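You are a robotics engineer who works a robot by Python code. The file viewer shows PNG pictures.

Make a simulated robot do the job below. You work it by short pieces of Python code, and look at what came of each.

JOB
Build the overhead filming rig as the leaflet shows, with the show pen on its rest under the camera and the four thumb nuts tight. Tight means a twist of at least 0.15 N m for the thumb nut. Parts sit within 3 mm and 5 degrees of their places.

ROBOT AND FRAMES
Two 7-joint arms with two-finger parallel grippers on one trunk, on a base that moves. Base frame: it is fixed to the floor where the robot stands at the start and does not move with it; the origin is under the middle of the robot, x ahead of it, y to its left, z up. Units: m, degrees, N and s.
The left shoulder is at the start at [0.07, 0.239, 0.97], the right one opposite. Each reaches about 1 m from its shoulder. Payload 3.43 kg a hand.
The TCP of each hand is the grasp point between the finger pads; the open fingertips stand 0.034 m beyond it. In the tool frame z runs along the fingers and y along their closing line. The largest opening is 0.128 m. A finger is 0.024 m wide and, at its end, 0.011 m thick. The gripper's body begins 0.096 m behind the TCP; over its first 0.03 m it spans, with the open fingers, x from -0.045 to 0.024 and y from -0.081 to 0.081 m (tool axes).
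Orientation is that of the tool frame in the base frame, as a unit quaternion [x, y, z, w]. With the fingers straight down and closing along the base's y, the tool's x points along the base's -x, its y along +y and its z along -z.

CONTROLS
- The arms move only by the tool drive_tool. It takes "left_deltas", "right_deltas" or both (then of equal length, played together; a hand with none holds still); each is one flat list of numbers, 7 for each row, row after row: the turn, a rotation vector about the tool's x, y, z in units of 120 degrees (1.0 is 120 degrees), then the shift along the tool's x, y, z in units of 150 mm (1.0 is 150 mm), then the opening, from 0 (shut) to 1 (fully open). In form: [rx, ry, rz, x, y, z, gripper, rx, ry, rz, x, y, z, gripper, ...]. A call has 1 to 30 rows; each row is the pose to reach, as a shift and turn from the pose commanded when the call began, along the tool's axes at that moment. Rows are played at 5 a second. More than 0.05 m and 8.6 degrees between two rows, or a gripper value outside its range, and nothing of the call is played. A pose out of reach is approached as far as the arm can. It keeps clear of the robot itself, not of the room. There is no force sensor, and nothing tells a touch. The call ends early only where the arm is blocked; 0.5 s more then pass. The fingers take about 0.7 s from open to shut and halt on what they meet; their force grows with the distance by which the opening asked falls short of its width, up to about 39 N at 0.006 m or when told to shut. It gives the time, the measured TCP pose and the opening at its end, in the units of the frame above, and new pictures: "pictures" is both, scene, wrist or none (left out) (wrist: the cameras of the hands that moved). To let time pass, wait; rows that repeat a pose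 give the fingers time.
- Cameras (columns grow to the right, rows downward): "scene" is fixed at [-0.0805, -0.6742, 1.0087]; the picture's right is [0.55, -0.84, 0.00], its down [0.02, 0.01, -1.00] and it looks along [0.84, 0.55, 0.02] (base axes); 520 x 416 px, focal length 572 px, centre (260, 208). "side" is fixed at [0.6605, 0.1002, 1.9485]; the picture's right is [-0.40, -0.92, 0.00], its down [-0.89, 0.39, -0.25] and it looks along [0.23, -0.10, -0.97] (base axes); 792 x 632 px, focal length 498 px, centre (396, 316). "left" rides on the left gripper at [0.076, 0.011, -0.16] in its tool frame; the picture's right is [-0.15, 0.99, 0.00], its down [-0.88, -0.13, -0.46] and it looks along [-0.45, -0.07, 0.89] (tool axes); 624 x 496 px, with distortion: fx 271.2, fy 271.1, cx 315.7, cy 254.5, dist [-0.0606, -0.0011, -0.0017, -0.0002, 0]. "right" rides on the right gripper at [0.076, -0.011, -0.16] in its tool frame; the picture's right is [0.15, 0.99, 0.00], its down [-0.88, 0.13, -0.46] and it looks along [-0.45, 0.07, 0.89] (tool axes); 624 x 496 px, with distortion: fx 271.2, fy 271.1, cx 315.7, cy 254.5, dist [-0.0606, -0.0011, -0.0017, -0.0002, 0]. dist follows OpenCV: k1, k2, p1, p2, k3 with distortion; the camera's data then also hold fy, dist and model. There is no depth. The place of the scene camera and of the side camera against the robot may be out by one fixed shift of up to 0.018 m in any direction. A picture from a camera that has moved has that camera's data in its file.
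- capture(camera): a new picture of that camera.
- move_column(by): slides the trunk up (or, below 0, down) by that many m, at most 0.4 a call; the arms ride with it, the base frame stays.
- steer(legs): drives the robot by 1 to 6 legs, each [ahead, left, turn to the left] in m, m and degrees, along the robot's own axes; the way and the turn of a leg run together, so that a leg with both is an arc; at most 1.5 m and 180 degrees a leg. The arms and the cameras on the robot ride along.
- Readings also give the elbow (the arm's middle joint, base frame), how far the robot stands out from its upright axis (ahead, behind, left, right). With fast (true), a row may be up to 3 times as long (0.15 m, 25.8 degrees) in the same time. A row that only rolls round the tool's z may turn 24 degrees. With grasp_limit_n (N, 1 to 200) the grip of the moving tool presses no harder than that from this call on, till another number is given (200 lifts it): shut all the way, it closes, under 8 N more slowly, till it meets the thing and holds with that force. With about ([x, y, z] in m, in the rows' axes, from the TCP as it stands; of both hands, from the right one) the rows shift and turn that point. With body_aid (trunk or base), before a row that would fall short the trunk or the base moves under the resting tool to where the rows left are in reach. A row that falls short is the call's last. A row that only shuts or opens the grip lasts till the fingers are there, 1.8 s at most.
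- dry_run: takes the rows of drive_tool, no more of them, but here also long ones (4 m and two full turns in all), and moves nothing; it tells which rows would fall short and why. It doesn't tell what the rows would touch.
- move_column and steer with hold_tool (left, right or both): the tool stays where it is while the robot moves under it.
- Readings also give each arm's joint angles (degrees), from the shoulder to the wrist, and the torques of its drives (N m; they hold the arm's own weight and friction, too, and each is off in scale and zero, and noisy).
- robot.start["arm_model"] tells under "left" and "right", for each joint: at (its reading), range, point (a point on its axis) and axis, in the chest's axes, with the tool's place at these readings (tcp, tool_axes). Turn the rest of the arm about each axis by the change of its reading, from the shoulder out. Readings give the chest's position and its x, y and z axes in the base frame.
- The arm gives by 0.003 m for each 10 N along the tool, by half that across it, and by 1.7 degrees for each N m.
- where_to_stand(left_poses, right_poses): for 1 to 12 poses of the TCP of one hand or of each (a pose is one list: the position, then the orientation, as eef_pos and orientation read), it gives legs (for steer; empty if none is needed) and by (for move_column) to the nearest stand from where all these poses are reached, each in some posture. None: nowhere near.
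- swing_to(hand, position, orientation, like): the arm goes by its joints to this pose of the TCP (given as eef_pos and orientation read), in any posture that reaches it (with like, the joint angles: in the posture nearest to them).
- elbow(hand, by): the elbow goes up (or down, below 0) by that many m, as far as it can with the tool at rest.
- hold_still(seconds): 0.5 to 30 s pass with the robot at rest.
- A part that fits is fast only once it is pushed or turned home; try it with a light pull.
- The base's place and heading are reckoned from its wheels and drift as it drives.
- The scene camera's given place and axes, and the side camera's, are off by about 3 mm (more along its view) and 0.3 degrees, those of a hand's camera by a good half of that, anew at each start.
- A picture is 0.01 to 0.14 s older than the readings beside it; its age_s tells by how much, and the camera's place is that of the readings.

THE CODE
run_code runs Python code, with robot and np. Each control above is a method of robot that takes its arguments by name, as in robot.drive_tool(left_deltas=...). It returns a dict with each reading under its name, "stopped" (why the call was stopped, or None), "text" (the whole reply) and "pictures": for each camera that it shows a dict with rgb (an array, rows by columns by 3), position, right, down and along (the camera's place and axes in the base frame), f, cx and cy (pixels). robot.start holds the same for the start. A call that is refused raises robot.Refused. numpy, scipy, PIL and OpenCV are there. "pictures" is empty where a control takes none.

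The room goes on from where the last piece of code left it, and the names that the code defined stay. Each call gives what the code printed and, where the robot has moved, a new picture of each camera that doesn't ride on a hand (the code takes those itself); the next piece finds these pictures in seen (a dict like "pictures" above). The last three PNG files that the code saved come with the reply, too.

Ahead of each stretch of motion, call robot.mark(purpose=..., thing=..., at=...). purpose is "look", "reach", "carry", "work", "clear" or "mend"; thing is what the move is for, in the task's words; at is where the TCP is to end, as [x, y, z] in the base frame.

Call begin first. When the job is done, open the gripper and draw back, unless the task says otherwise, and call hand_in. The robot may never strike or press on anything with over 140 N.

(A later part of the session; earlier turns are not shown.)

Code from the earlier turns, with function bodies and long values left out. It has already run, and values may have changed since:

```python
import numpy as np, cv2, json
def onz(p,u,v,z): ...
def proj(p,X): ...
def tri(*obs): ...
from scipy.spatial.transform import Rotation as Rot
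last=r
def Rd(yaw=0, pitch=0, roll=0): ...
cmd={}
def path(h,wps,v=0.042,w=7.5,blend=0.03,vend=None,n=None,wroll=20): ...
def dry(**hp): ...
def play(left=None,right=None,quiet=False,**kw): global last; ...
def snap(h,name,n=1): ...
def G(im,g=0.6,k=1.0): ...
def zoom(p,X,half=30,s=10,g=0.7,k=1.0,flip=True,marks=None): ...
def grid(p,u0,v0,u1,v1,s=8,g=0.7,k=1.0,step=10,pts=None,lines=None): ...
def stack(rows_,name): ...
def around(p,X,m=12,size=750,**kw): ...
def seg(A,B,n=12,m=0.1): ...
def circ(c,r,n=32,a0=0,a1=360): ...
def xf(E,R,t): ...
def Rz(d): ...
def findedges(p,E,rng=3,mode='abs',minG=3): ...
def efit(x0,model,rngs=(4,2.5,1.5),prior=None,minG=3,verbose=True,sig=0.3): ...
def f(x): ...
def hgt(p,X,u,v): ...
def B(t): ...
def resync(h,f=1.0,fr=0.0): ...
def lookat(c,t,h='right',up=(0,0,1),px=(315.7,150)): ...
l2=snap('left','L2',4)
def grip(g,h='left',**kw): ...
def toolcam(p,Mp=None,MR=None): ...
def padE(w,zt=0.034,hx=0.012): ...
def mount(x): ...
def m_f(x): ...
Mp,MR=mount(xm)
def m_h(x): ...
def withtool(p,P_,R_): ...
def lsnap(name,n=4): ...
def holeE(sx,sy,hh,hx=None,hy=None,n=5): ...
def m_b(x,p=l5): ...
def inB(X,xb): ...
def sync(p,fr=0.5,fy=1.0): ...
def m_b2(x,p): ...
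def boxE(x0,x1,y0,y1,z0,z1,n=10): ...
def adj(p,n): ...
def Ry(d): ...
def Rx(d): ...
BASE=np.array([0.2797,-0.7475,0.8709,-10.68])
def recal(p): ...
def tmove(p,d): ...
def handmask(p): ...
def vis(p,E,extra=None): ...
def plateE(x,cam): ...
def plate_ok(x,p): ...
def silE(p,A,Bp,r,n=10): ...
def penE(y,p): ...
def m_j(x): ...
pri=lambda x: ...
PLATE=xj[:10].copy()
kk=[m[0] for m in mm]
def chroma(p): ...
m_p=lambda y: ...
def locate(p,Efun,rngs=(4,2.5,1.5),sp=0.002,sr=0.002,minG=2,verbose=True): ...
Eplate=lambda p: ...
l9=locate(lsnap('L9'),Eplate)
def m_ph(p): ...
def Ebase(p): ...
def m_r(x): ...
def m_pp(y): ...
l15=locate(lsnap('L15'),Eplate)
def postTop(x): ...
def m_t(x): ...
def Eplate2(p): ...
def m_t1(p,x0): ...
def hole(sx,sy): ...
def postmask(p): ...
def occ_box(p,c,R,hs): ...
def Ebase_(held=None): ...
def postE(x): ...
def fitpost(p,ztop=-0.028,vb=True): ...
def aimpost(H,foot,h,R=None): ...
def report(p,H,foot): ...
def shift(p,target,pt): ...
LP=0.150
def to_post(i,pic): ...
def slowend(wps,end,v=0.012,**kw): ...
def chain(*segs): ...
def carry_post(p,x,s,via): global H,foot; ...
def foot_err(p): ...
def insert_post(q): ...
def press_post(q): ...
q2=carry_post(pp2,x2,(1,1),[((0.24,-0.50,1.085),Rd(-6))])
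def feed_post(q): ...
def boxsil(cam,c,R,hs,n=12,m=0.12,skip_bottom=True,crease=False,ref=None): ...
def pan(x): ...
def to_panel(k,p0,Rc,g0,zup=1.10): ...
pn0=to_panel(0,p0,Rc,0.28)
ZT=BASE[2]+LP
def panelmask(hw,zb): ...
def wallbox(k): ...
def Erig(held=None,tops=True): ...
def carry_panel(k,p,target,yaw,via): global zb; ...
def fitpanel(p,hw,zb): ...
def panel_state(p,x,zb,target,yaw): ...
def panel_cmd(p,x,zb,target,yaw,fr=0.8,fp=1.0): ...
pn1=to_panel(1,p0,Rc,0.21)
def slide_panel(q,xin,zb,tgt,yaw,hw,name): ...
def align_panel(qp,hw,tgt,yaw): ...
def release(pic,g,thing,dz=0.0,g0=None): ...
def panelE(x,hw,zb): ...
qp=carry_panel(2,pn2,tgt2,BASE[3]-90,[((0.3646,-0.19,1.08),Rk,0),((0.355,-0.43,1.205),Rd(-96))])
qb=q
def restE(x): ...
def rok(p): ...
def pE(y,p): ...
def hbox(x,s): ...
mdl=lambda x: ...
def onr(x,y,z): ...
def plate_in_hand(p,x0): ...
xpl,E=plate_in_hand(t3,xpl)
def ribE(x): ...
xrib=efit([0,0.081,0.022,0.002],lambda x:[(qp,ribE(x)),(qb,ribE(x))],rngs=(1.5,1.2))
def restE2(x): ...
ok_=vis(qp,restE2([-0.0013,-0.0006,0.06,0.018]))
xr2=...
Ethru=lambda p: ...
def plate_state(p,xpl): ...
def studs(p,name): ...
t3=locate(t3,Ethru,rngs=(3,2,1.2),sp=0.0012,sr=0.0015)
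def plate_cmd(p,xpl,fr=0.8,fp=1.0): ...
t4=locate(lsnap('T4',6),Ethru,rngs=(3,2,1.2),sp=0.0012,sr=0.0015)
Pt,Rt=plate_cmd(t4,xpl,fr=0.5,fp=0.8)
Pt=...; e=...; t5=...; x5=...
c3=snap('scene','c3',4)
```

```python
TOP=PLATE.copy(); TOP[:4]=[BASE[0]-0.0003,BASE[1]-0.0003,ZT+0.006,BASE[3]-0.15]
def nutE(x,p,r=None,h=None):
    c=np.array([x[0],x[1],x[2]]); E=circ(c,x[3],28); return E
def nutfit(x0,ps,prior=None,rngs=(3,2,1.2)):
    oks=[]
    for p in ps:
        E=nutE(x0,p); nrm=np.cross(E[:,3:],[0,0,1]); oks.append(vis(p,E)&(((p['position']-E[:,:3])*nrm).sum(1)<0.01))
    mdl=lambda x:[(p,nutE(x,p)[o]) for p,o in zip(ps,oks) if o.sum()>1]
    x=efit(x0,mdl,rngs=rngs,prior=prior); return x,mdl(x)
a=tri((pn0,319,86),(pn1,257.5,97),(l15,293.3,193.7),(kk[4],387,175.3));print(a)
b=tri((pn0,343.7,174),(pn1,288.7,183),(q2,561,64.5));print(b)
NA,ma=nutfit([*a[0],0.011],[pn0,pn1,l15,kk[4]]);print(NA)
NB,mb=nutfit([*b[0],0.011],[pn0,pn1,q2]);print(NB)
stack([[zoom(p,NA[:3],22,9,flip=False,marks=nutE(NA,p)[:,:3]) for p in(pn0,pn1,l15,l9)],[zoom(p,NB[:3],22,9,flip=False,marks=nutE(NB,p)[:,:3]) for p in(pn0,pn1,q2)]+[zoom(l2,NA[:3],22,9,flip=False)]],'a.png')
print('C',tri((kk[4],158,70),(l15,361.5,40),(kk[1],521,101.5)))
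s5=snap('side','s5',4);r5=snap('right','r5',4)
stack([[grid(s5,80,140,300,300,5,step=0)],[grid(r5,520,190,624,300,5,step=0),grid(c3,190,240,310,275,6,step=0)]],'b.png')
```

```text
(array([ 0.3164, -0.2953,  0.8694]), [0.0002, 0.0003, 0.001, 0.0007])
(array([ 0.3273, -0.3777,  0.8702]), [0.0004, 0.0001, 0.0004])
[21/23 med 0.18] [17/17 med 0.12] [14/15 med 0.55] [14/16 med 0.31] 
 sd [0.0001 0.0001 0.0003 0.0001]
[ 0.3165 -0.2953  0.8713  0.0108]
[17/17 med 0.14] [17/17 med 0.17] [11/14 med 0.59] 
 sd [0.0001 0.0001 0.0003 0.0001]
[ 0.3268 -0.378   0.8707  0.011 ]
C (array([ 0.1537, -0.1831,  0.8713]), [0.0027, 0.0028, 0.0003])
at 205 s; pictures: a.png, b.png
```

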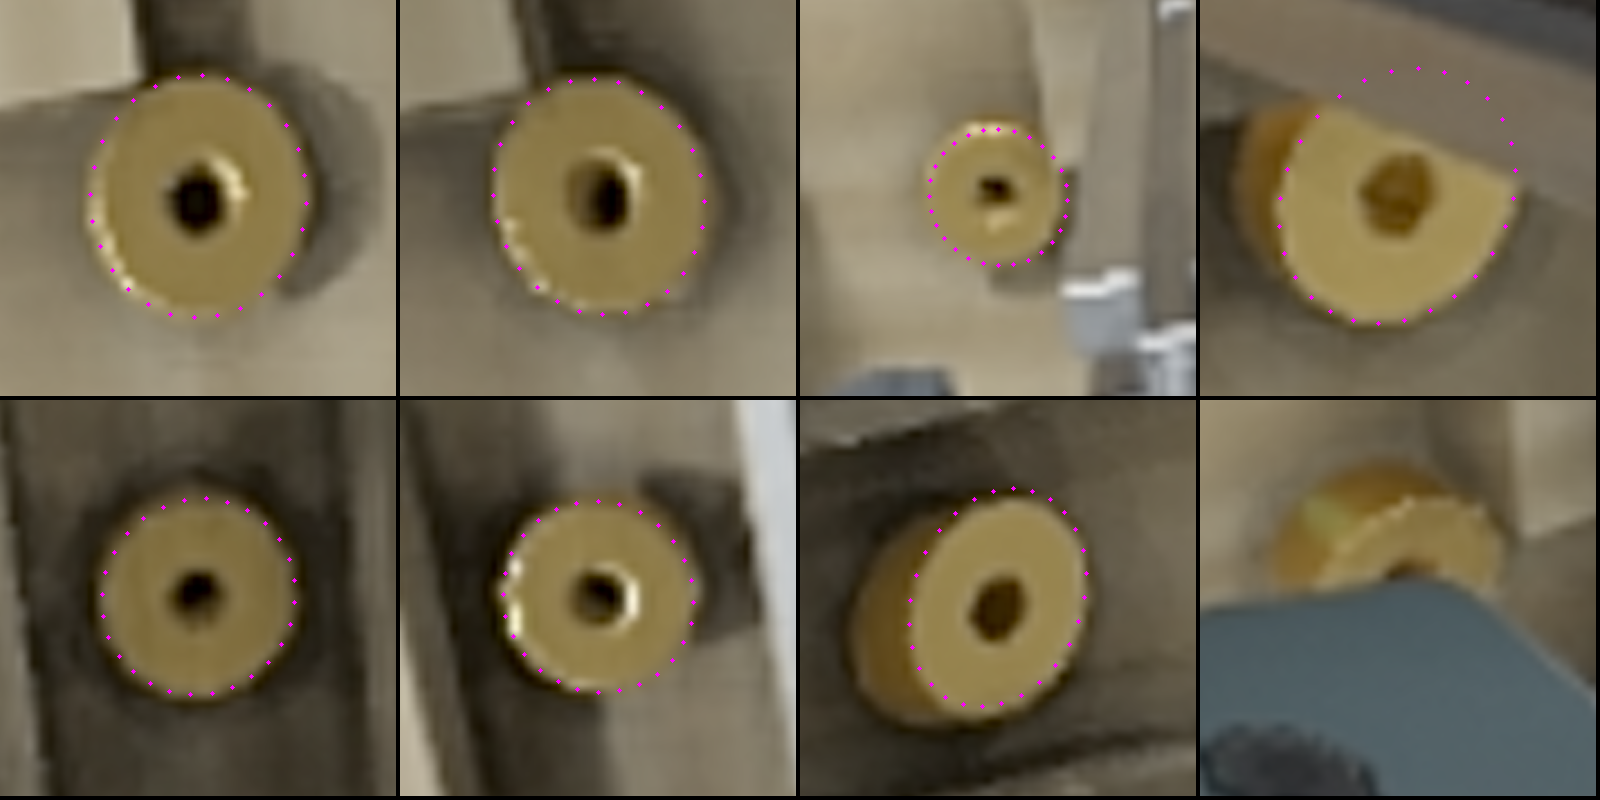

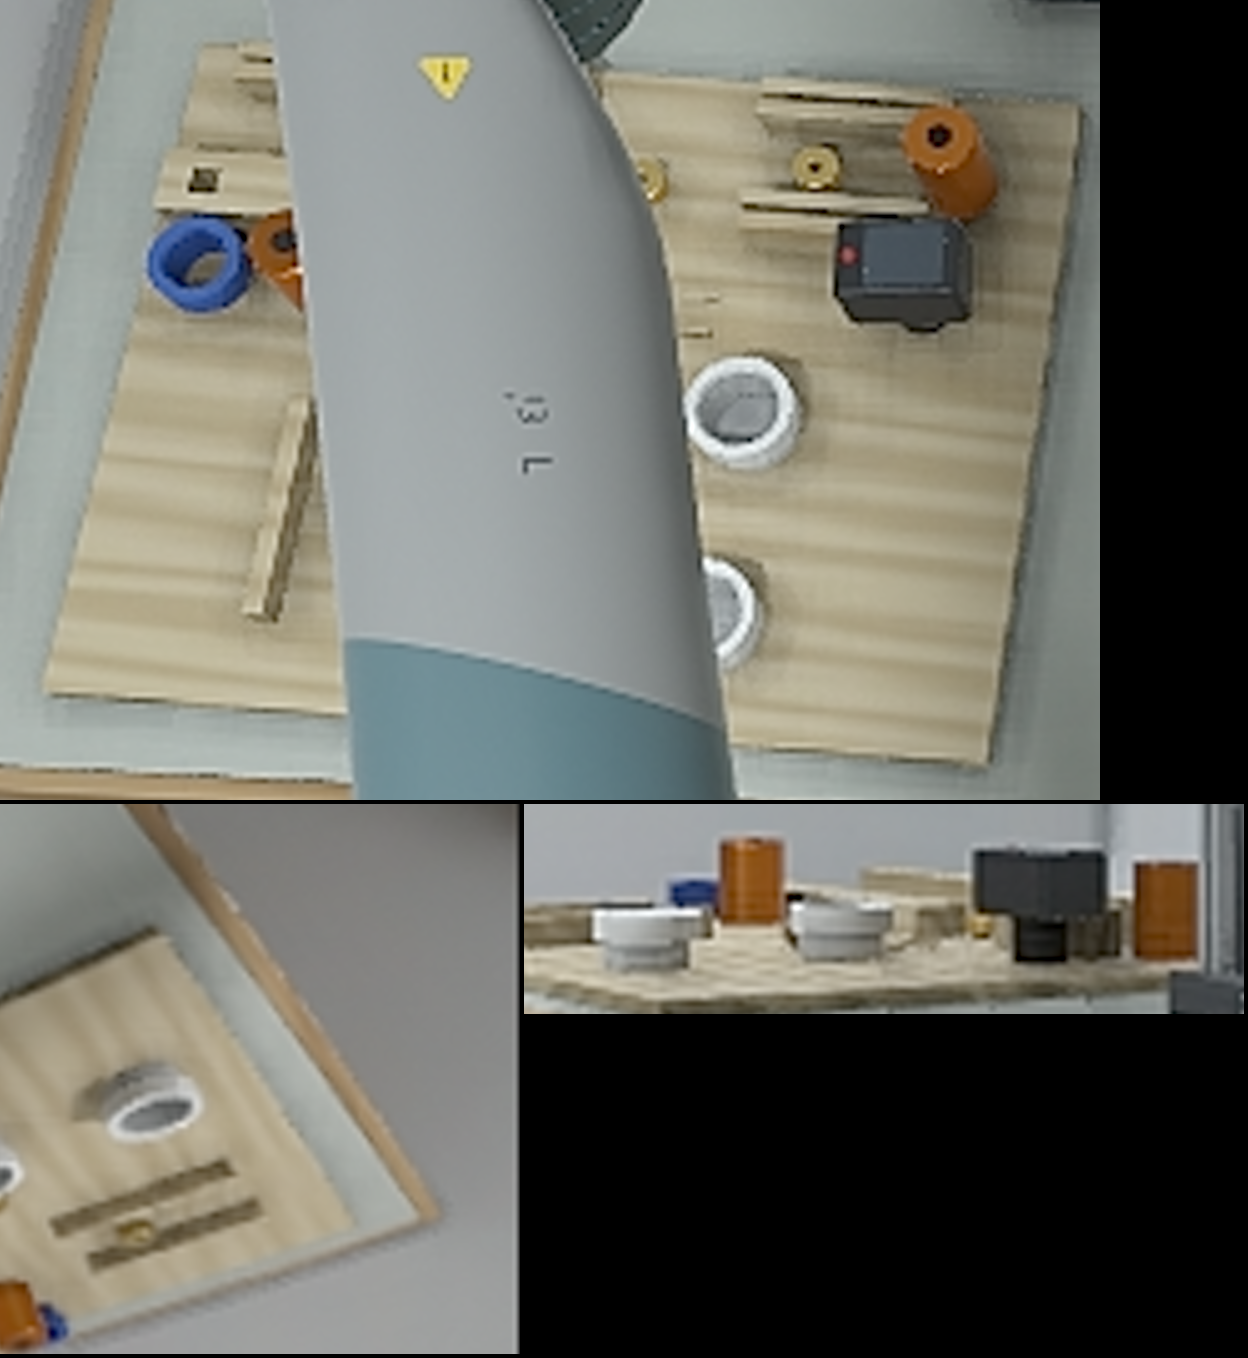

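```python
p0,Rc=release(t5,1.0,"top plate",dz=-0.006)
ND=np.array([0.208,-0.303,0.8705])
robot.mark(purpose="reach",thing="thumb nut",at=B((ND[0],ND[1],0.895)))
pl=chain(([(p0+[0,0,0.055],Rc,1.0),((0.235,-0.53,1.11),Rd(-55),0.5),((ND[0],ND[1]-0.02,1.0),Rd(-5),0.3),((ND[0],ND[1],0.96),Rd(-2),0.3)],dict(blend=0.02)),([((ND[0],ND[1],0.935),Rd(-2),0.3)],dict(v=0.014)))
play(left=pl)
n1=lsnap('N1'); s6=snap('side','s6',4)
stack([[grid(n1,60,0,600,330,2.8,step=20,pts=[ND,(0.1537,-0.1831,0.8713)])],[grid(s6,315,100,475,255,6,step=0)]],'a.png')
```

```text
t=210.8 left cmd [ 0.208 -0.303  0.935] err mm [-1.3  0.6 -1.9] rot [-0.05  0.22  0.07] w 0.039 
   q [102.8, 65.2, -122.3, 100.4, 91.8, -68.9, 31.8] tau [21.02, -8.35, 11.96, -1.42, 0.01, 0.18, 0.16] elbow [-0.076 -0.157  1.29 ]
at 211 s; pictures: scene, side, a.png
```

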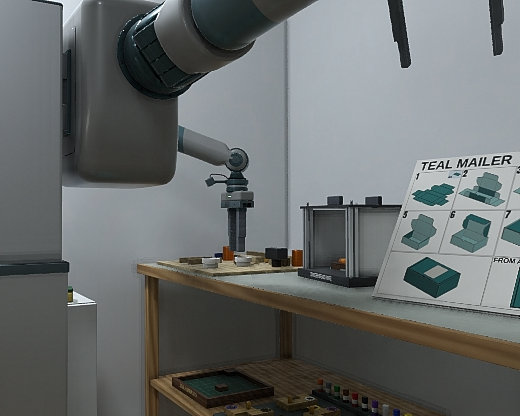

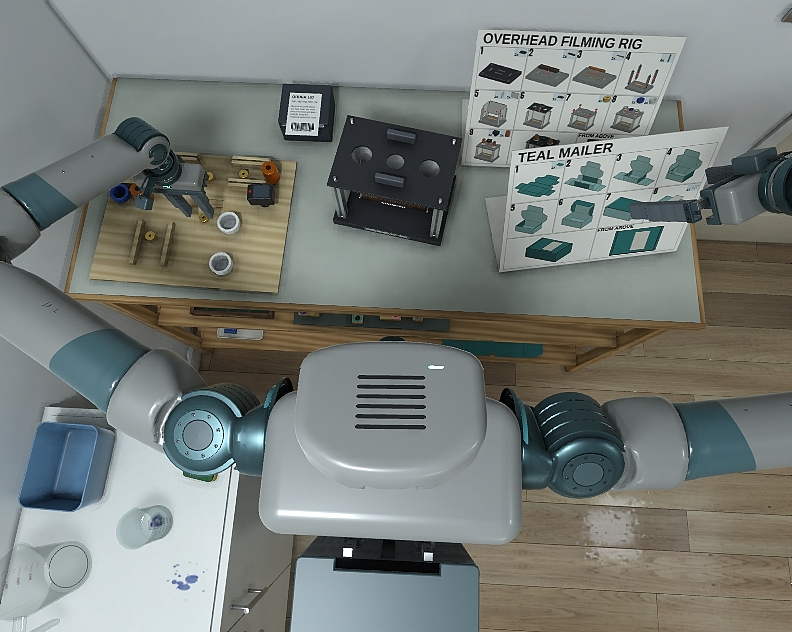

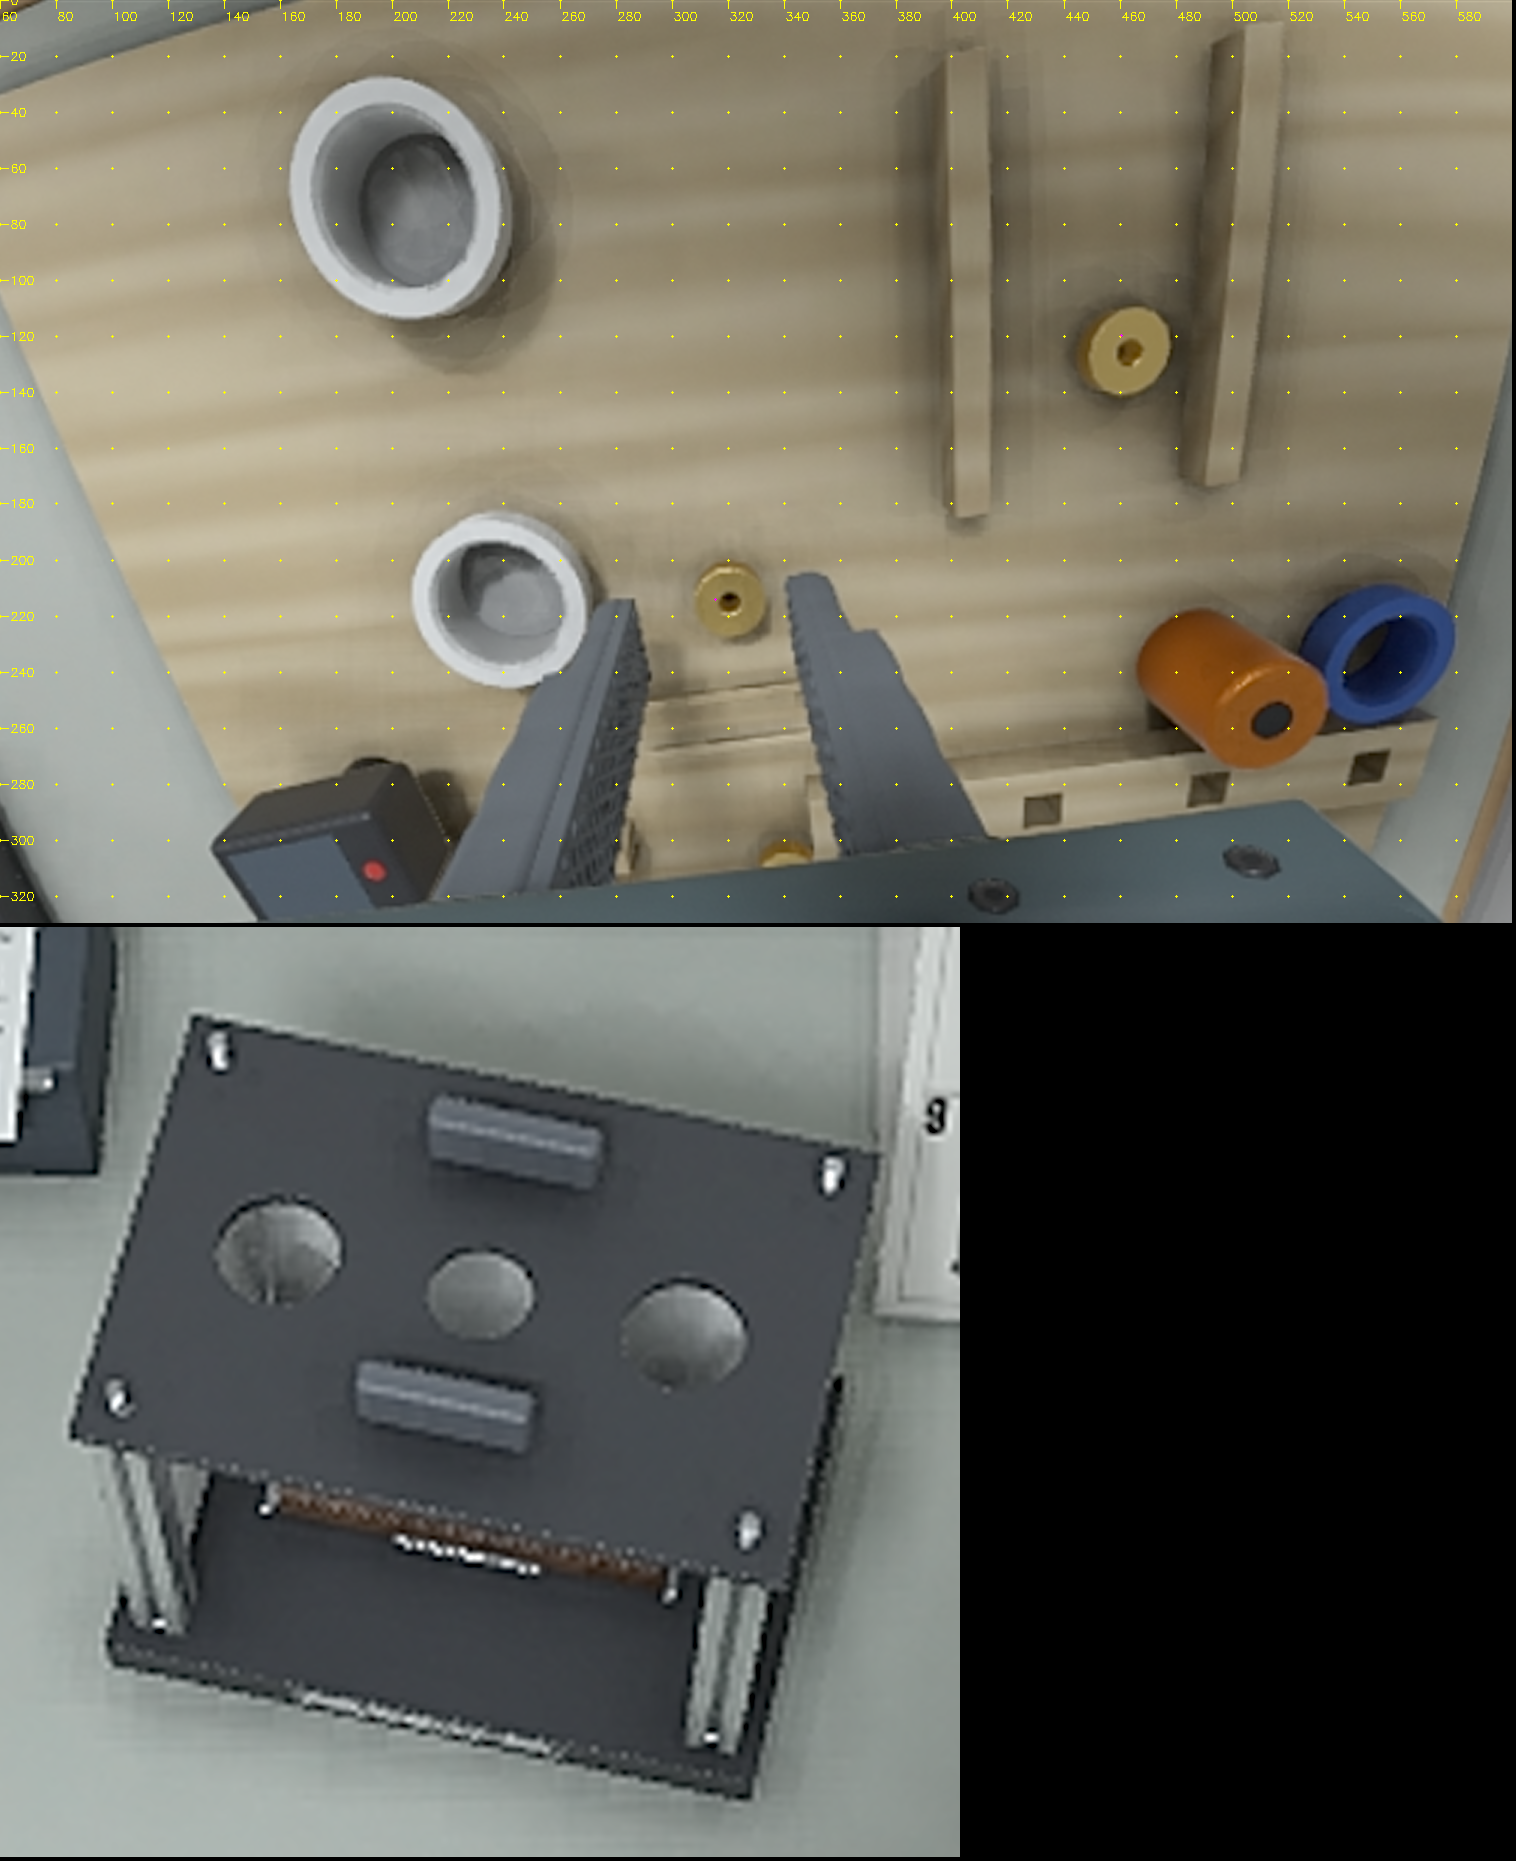

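```python
import inspect
print(cmd['left'], TOP, BASE)
from PIL import Image
Image.fromarray(n1['rgb']).resize((1248,992),Image.LANCZOS).save('a.png')
```

```text
[array([ 0.208, -0.303,  0.935]), array([[-0.9994,  0.0349,  0.    ],
       [ 0.0349,  0.9994,  0.    ],
       [ 0.    ,  0.    , -1.    ]]), 0.3] [  0.2794  -0.7478   1.0269 -10.83     0.085    0.1251   0.0214   0.0184   0.0037   0.0721] [  0.2797  -0.7475   0.8709 -10.68  ]
at 211 s; pictures: a.png
```

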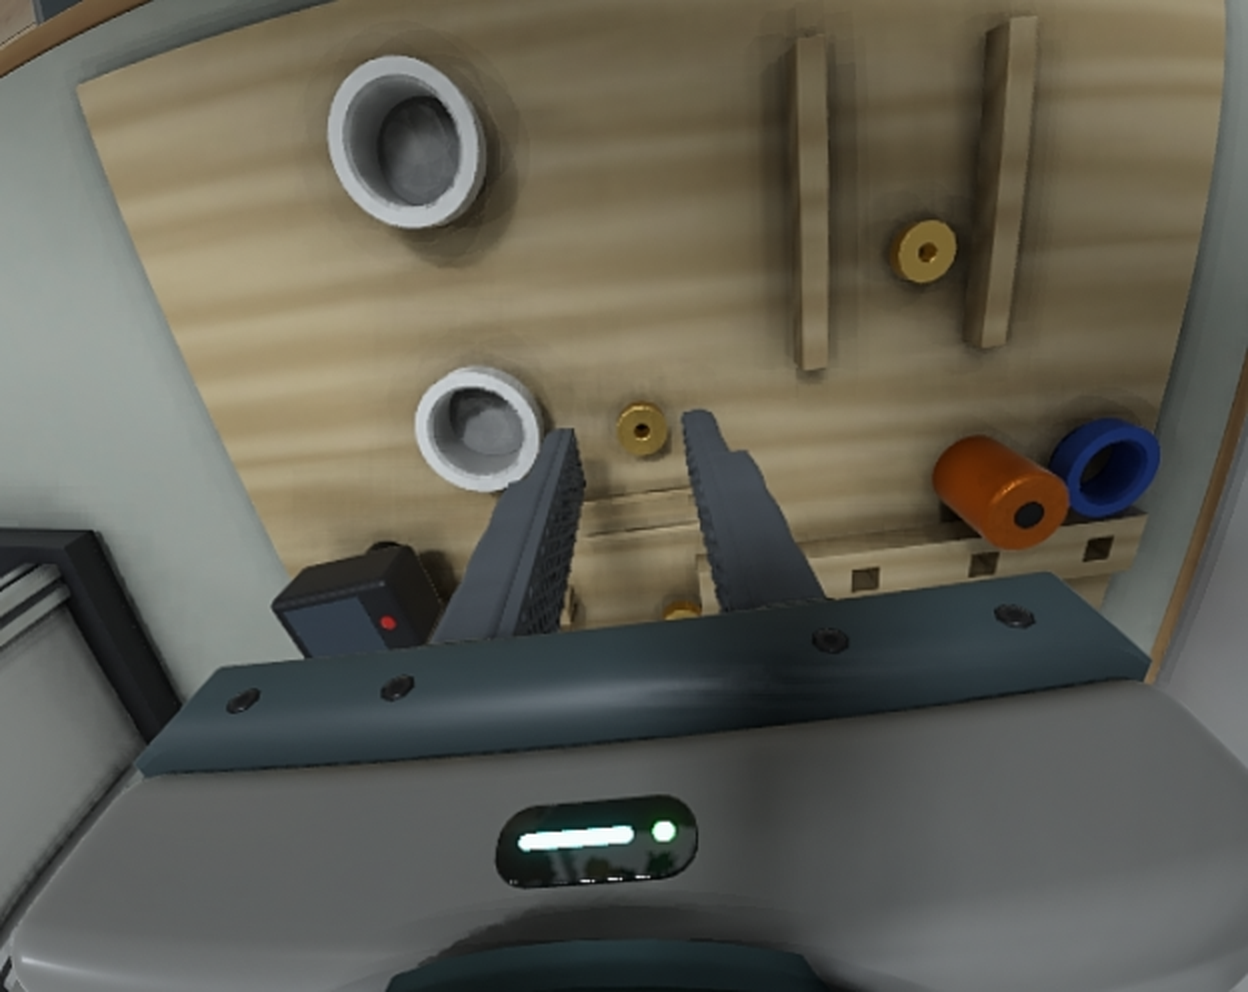

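```python
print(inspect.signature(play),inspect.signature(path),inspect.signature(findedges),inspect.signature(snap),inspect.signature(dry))
print(n1['tool'][0], Rot.from_matrix(n1['tool'][1]@n1['cmd'][1].T).as_rotvec(degrees=True))
c=onz(n1,320.6,214.5,0.8705); print(c)
xD,m=nutfit([c[0],c[1],0.8705,0.011],[n1],prior=lambda x:np.r_[(x[2]-0.8705)/0.0002])
print(xD)
c=onz(n1,463.5,125.3,0.8705); print(c)
xC,m2=nutfit([c[0],c[1],0.8705,0.011],[n1],prior=lambda x:np.r_[(x[2]-0.8705)/0.0002])
print(xC)
stack([[around(n1,m[0][1][:,:3],size=600),around(n1,m2[0][1][:,:3],size=600)]],'a.png')
print({k:last[k] for k in last if 'left' in k and k!='text'})
```

```text
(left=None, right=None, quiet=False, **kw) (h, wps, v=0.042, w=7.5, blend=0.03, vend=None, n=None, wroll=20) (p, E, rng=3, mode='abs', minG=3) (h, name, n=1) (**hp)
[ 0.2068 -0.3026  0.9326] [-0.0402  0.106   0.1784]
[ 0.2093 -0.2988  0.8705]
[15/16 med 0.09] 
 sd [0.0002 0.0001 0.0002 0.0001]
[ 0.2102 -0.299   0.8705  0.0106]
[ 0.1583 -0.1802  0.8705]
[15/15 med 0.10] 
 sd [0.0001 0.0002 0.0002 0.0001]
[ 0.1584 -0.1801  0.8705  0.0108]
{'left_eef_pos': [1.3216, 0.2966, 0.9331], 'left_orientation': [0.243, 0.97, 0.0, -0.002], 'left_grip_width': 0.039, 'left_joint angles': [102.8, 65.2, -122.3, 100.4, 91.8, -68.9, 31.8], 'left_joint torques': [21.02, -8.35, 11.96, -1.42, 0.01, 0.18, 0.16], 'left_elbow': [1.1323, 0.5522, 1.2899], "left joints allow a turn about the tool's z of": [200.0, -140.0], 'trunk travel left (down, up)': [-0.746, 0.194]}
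at 211 s; pictures: a.png
```

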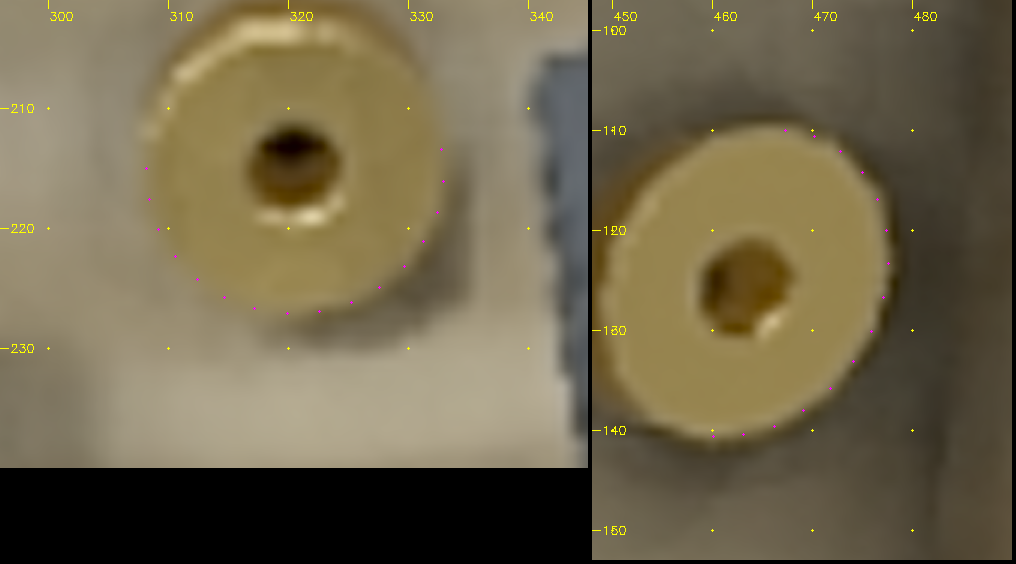

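```python
sync(n1,0.5,0.7); p0,Rc,g=cmd['left']
tg=np.array([0.2100,-0.2989,0.8955])
robot.mark(purpose="reach",thing="thumb nut",at=B(tg))
pl=path('left',[(np.array([tg[0],tg[1],0.912]),Rc,0.26),(tg,Rc,0.25)],v=0.015,blend=0.008)
print(len(pl)); play(left=pl)
n2=lsnap('n2')
print(n2['tool'][0], Rot.from_matrix(n2['tool'][1]@Rd(-2).T).as_rotvec(degrees=True))
x,m=nutfit([tg[0],tg[1],0.8705,0.0107],[n2],prior=lambda x:np.r_[(x[2]-0.8705)/0.0002,(x[3]-0.0107)/0.0001])
print(x, 'in tool', (n2['tool'][1].T@(x[:3]-n2['tool'][0])*1000).round(2))
stack([[around(n2,m[0][1][:,:3],m=25,size=800)]],'a.png')
```

```text
5
t=212.2 left cmd [ 0.21   -0.2989  0.8955] err mm [-1.5 -0.7  0.1] rot [-0.2 -0.1  0.2] w 0.032 
   q [98.2, 64.1, -122.2, 97.9, 90.3, -64.6, 31.2] tau [20.59, -5.61, 11.2, -1.41, -0.27, 0.25, 0.13] elbow [-0.068 -0.162  1.275]
[ 0.2088 -0.2995  0.8949] [-0.3048 -0.0786  0.1959]
[17/17 med 0.22] 
 sd [0.0002 0.0001 0.0002 0.0001]
[ 0.2081 -0.299   0.8705  0.0108] in tool [ 0.73  0.6  24.4 ]
at 212 s; pictures: scene, side, a.png
```

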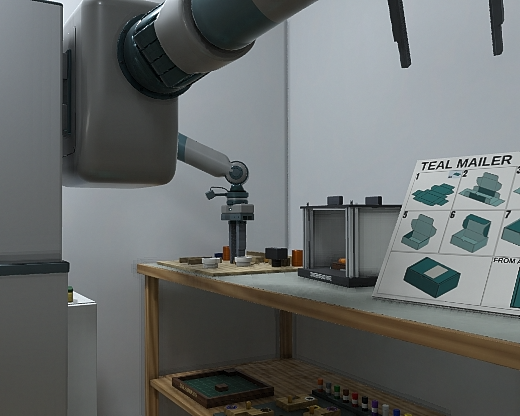

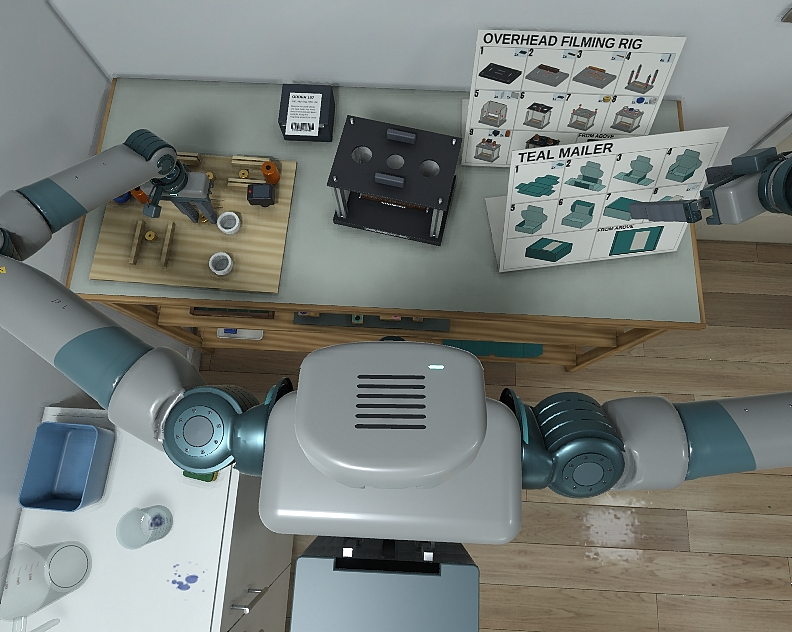

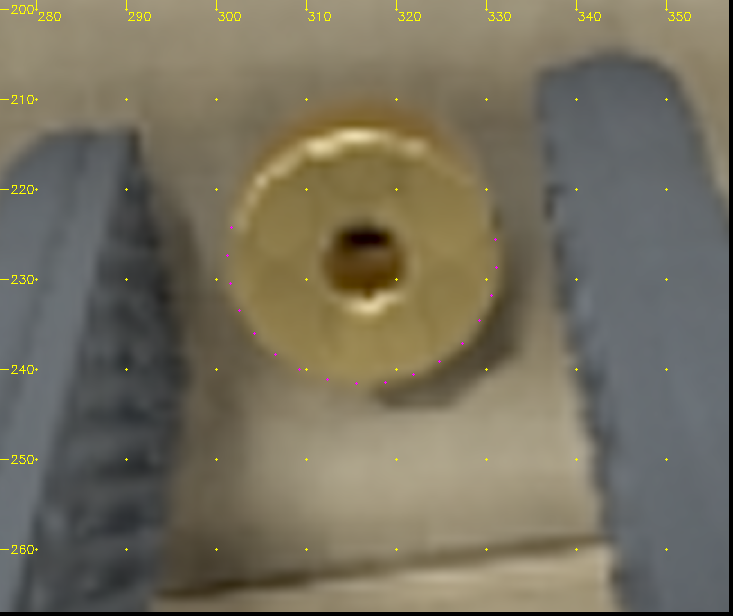

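```python
grip(0.0,grasp_limit_n=18)
n3=lsnap('n3')
x,m=nutfit([0.2085,-0.2995,0.8705,0.0107],[n3],prior=lambda x:np.r_[(x[2]-0.8705)/0.0002,(x[3]-0.0107)/0.0001])
print(x, 'in tool', (n3['tool'][1].T@(x[:3]-n3['tool'][0])*1000).round(2), n3['tool'][0])
stack([[around(n3,m[0][1][:,:3],m=25,size=800)]],'a.png')
```

```text
t=213.7 left cmd [ 0.21   -0.2989  0.8955] err mm [-1.1 -0.8  0.3] rot [ 0.18 -0.25  0.06] w 0.0209 
   q [98.2, 64.0, -122.2, 98.0, 89.9, -64.8, 31.5] tau [20.69, -5.8, 11.24, -1.39, -0.17, 0.1, 0.06] elbow [-0.065 -0.159  1.274]
[6/6 med 0.09] 
 sd [0.0002 0.0003 0.0002 0.0001]
[ 0.2084 -0.299   0.8705  0.0107] in tool [ 0.88  0.27 23.78] [ 0.2092 -0.2994  0.8943]
at 214 s; pictures: scene, side, a.png
```

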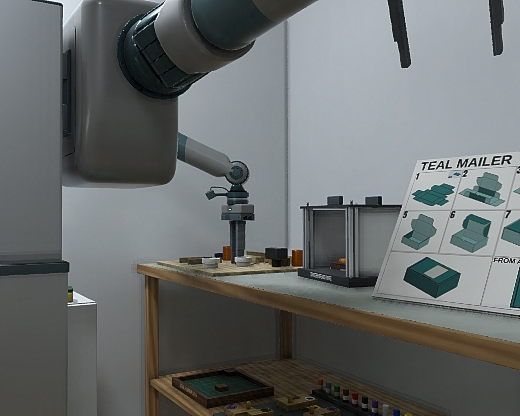

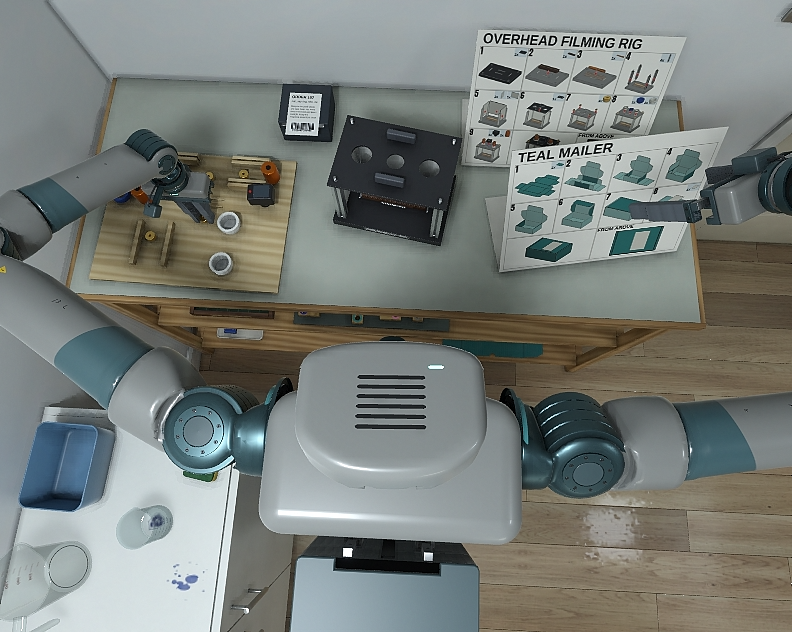

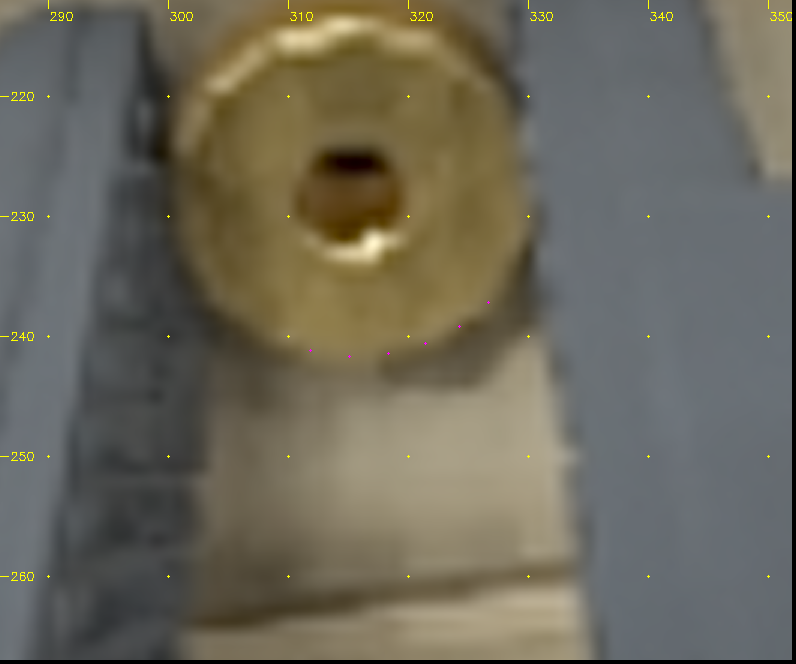

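```python
NUT=np.array([0.0008,0.0002,0.0243])
h=hole(-1,1); print(h)
p0,Rc,g=cmd['left']
YS={(-1,1):88,(-1,-1):71,(1,1):109,(1,-1):97}
hv=np.array([h[0],h[1],1.113])
robot.mark(purpose="carry",thing="thumb nut",at=B((h[0],h[1],1.075)))
pl=path('left',[(p0+[0,0,0.06],Rd(3),0),(np.array([0.222,-0.47,1.105]),Rd(55),0),(hv,Rd(88),0)],v=0.04,blend=0.04)
print(len(pl),[tuple(r[0].round(3)) for r in pl]); print(dry(left=pl))
```

```text
[ 0.2313 -0.6264  0.8709]
15 [(np.float64(0.21), np.float64(-0.299), np.float64(0.908)), (np.float64(0.21), np.float64(-0.303), np.float64(0.942)), (np.float64(0.211), np.float64(-0.317), np.float64(0.97)), (np.float64(0.213), np.float64(-0.339), np.float64(0.991)), (np.float64(0.214), np.float64(-0.362), np.float64(1.011)), (np.float64(0.216), np.float64(-0.385), np.float64(1.031)), (np.float64(0.218), np.float64(-0.409), np.float64(1.051)), (np.float64(0.219), np.float64(-0.432), np.float64(1.072)), (np.float64(0.221), np.float64(-0.456), np.float64(1.091)), (np.float64(0.223), np.float64(-0.483), np.float64(1.103)), (np.float64(0.225), np.float64(-0.515), np.float64(1.107)), (np.float64(0.227), np.float64(-0.549), np.float64(1.109)), (np.float64(0.229), np.float64(-0.582), np.float64(1.111)), (np.float64(0.231), np.float64(-0.615), np.float64(1.112)), (np.float64(0.231), np.float64(-0.626), np.float64(1.113))]
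every row is in reach
None
at 214 s; pictures: scene, side
```

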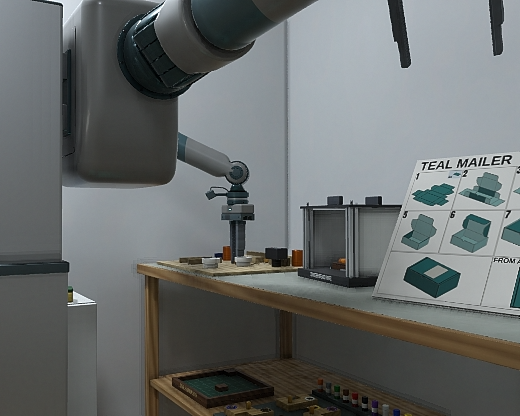

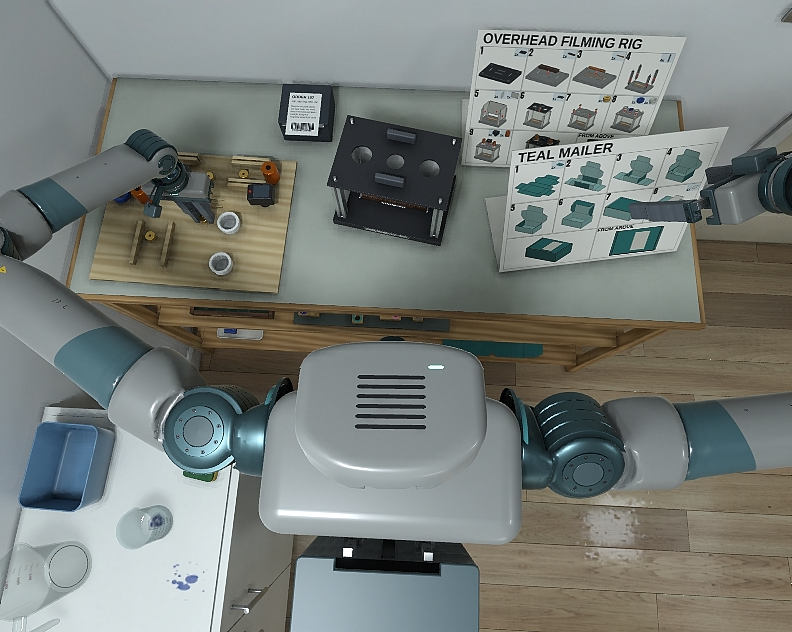

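```python
play(left=pl)
n4=lsnap('n4')
Image.fromarray(G(cv2.resize(n4['f32'],(1248,992),interpolation=cv2.INTER_CUBIC),0.7,1.0)).save('a.png')
```

```text
t=217.3 left cmd [ 0.2313 -0.6264  1.113 ] err mm [-3.1 -1.4  0.8] rot [0.   0.   0.05] w 0.0209 
   q [116.7, 31.3, -114.2, 105.4, 109.6, -75.5, 155.1] tau [27.74, -5.19, 11.07, -3.86, -0.07, 0.09, 0.17] elbow [ 0.066 -0.338  1.423]
at 217 s; pictures: scene, side, a.png
```

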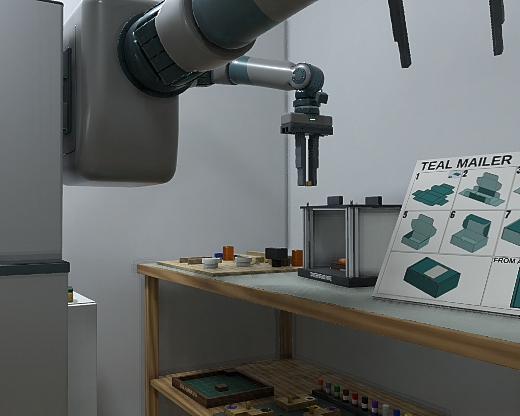

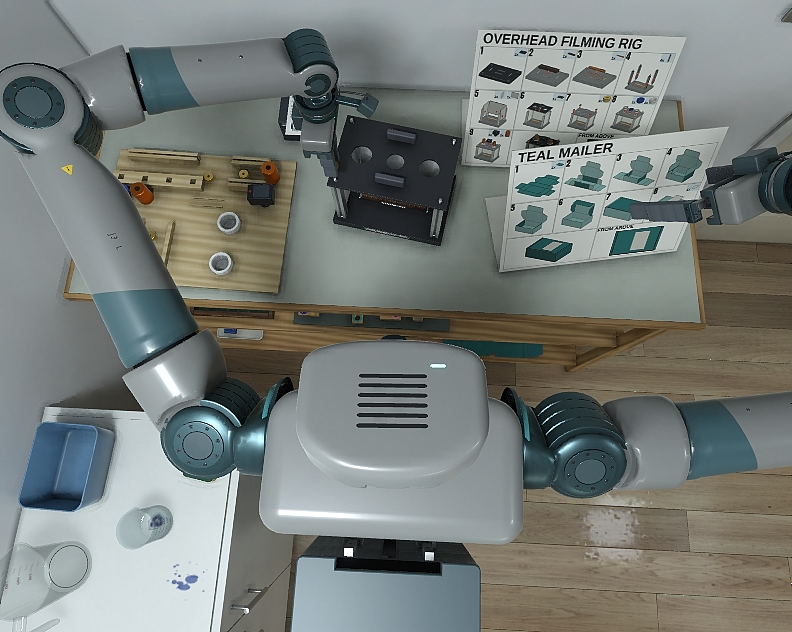

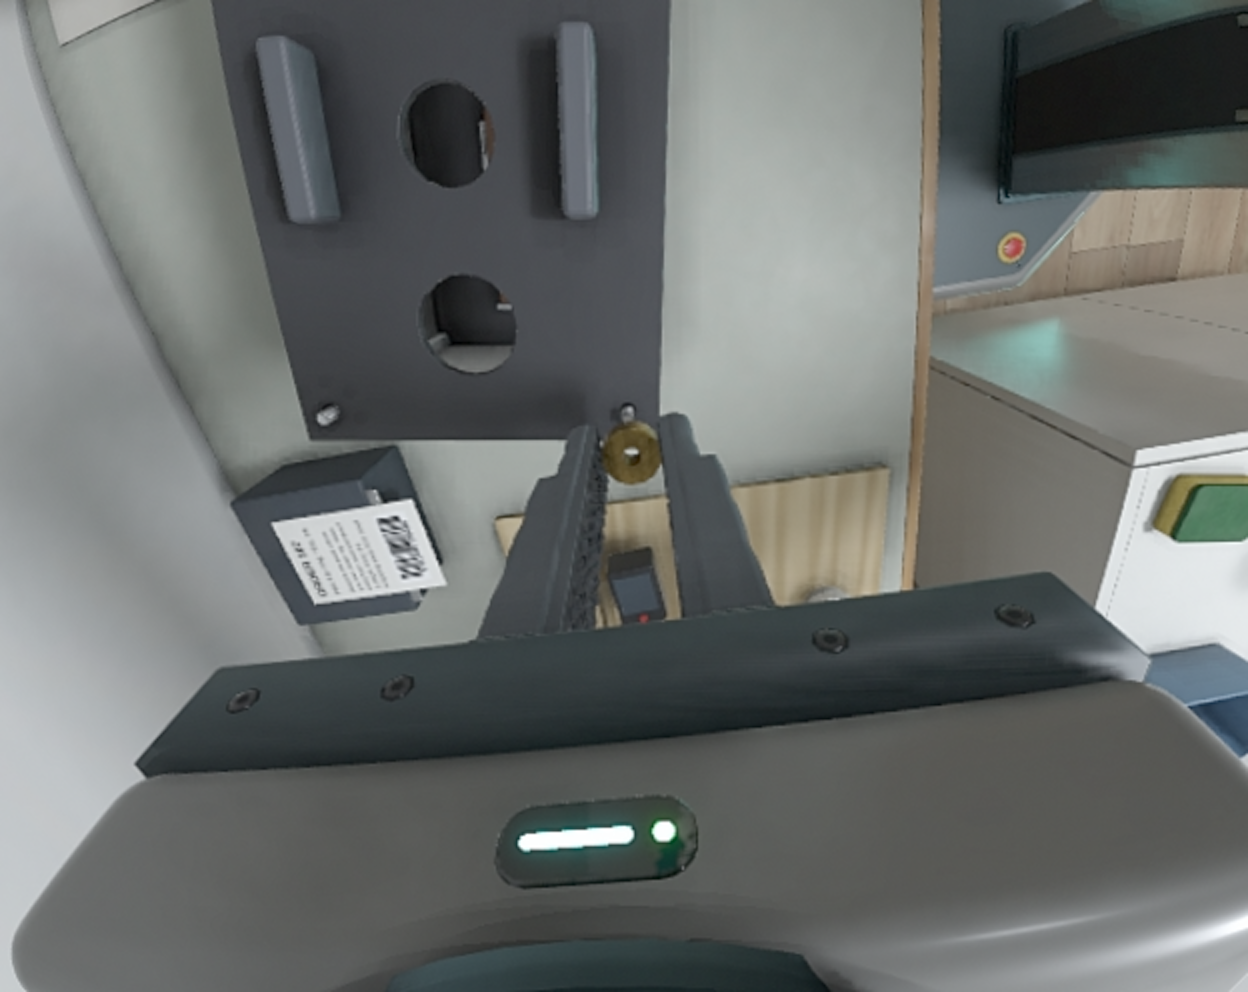

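```python
def Etop(p,x=None):
    x=TOP if x is None else x
    E=plateE(x,None); ok=plate_ok(x,p); ok[64:104]=False
    # the outline's near sides would show the plate's flank: plate_ok leaves them out
    return E[ok]
q=locate(n4,Etop)
n4L=q
E=q['E']
im=grid(q,100,0,380,260,4,pts=E[:,:3],step=20)
st=np.array([[*hole(-1,1)[:2],1.0275],[*hole(-1,1)[:2],1.039],[*hole(1,1)[:2],1.0275],[*hole(1,1)[:2],1.039]])
stack([[im],[grid(q,295,192,335,248,12,pts=st[:2]),grid(q,150,192,180,222,14,pts=st[2:])]],'a.png')
tc=toolcam(n4,Mp,MR)
print(proj(tc,np.array([NUT])))
```

```text
[47/50 med 0.14] 
 sd [0.0002 0.0002 0.0003 0.0016 0.0017 0.001 ]
tool [ 0.229  -0.6274  1.1138] d mm [1.6 0.5 0.5] deg [ 0.1   0.12 -0.05] | vs cmd [-2.3 -0.9  0.8] [0.28 0.07 0.06]
[315.6389 228.0277]
at 217 s; pictures: a.png
```

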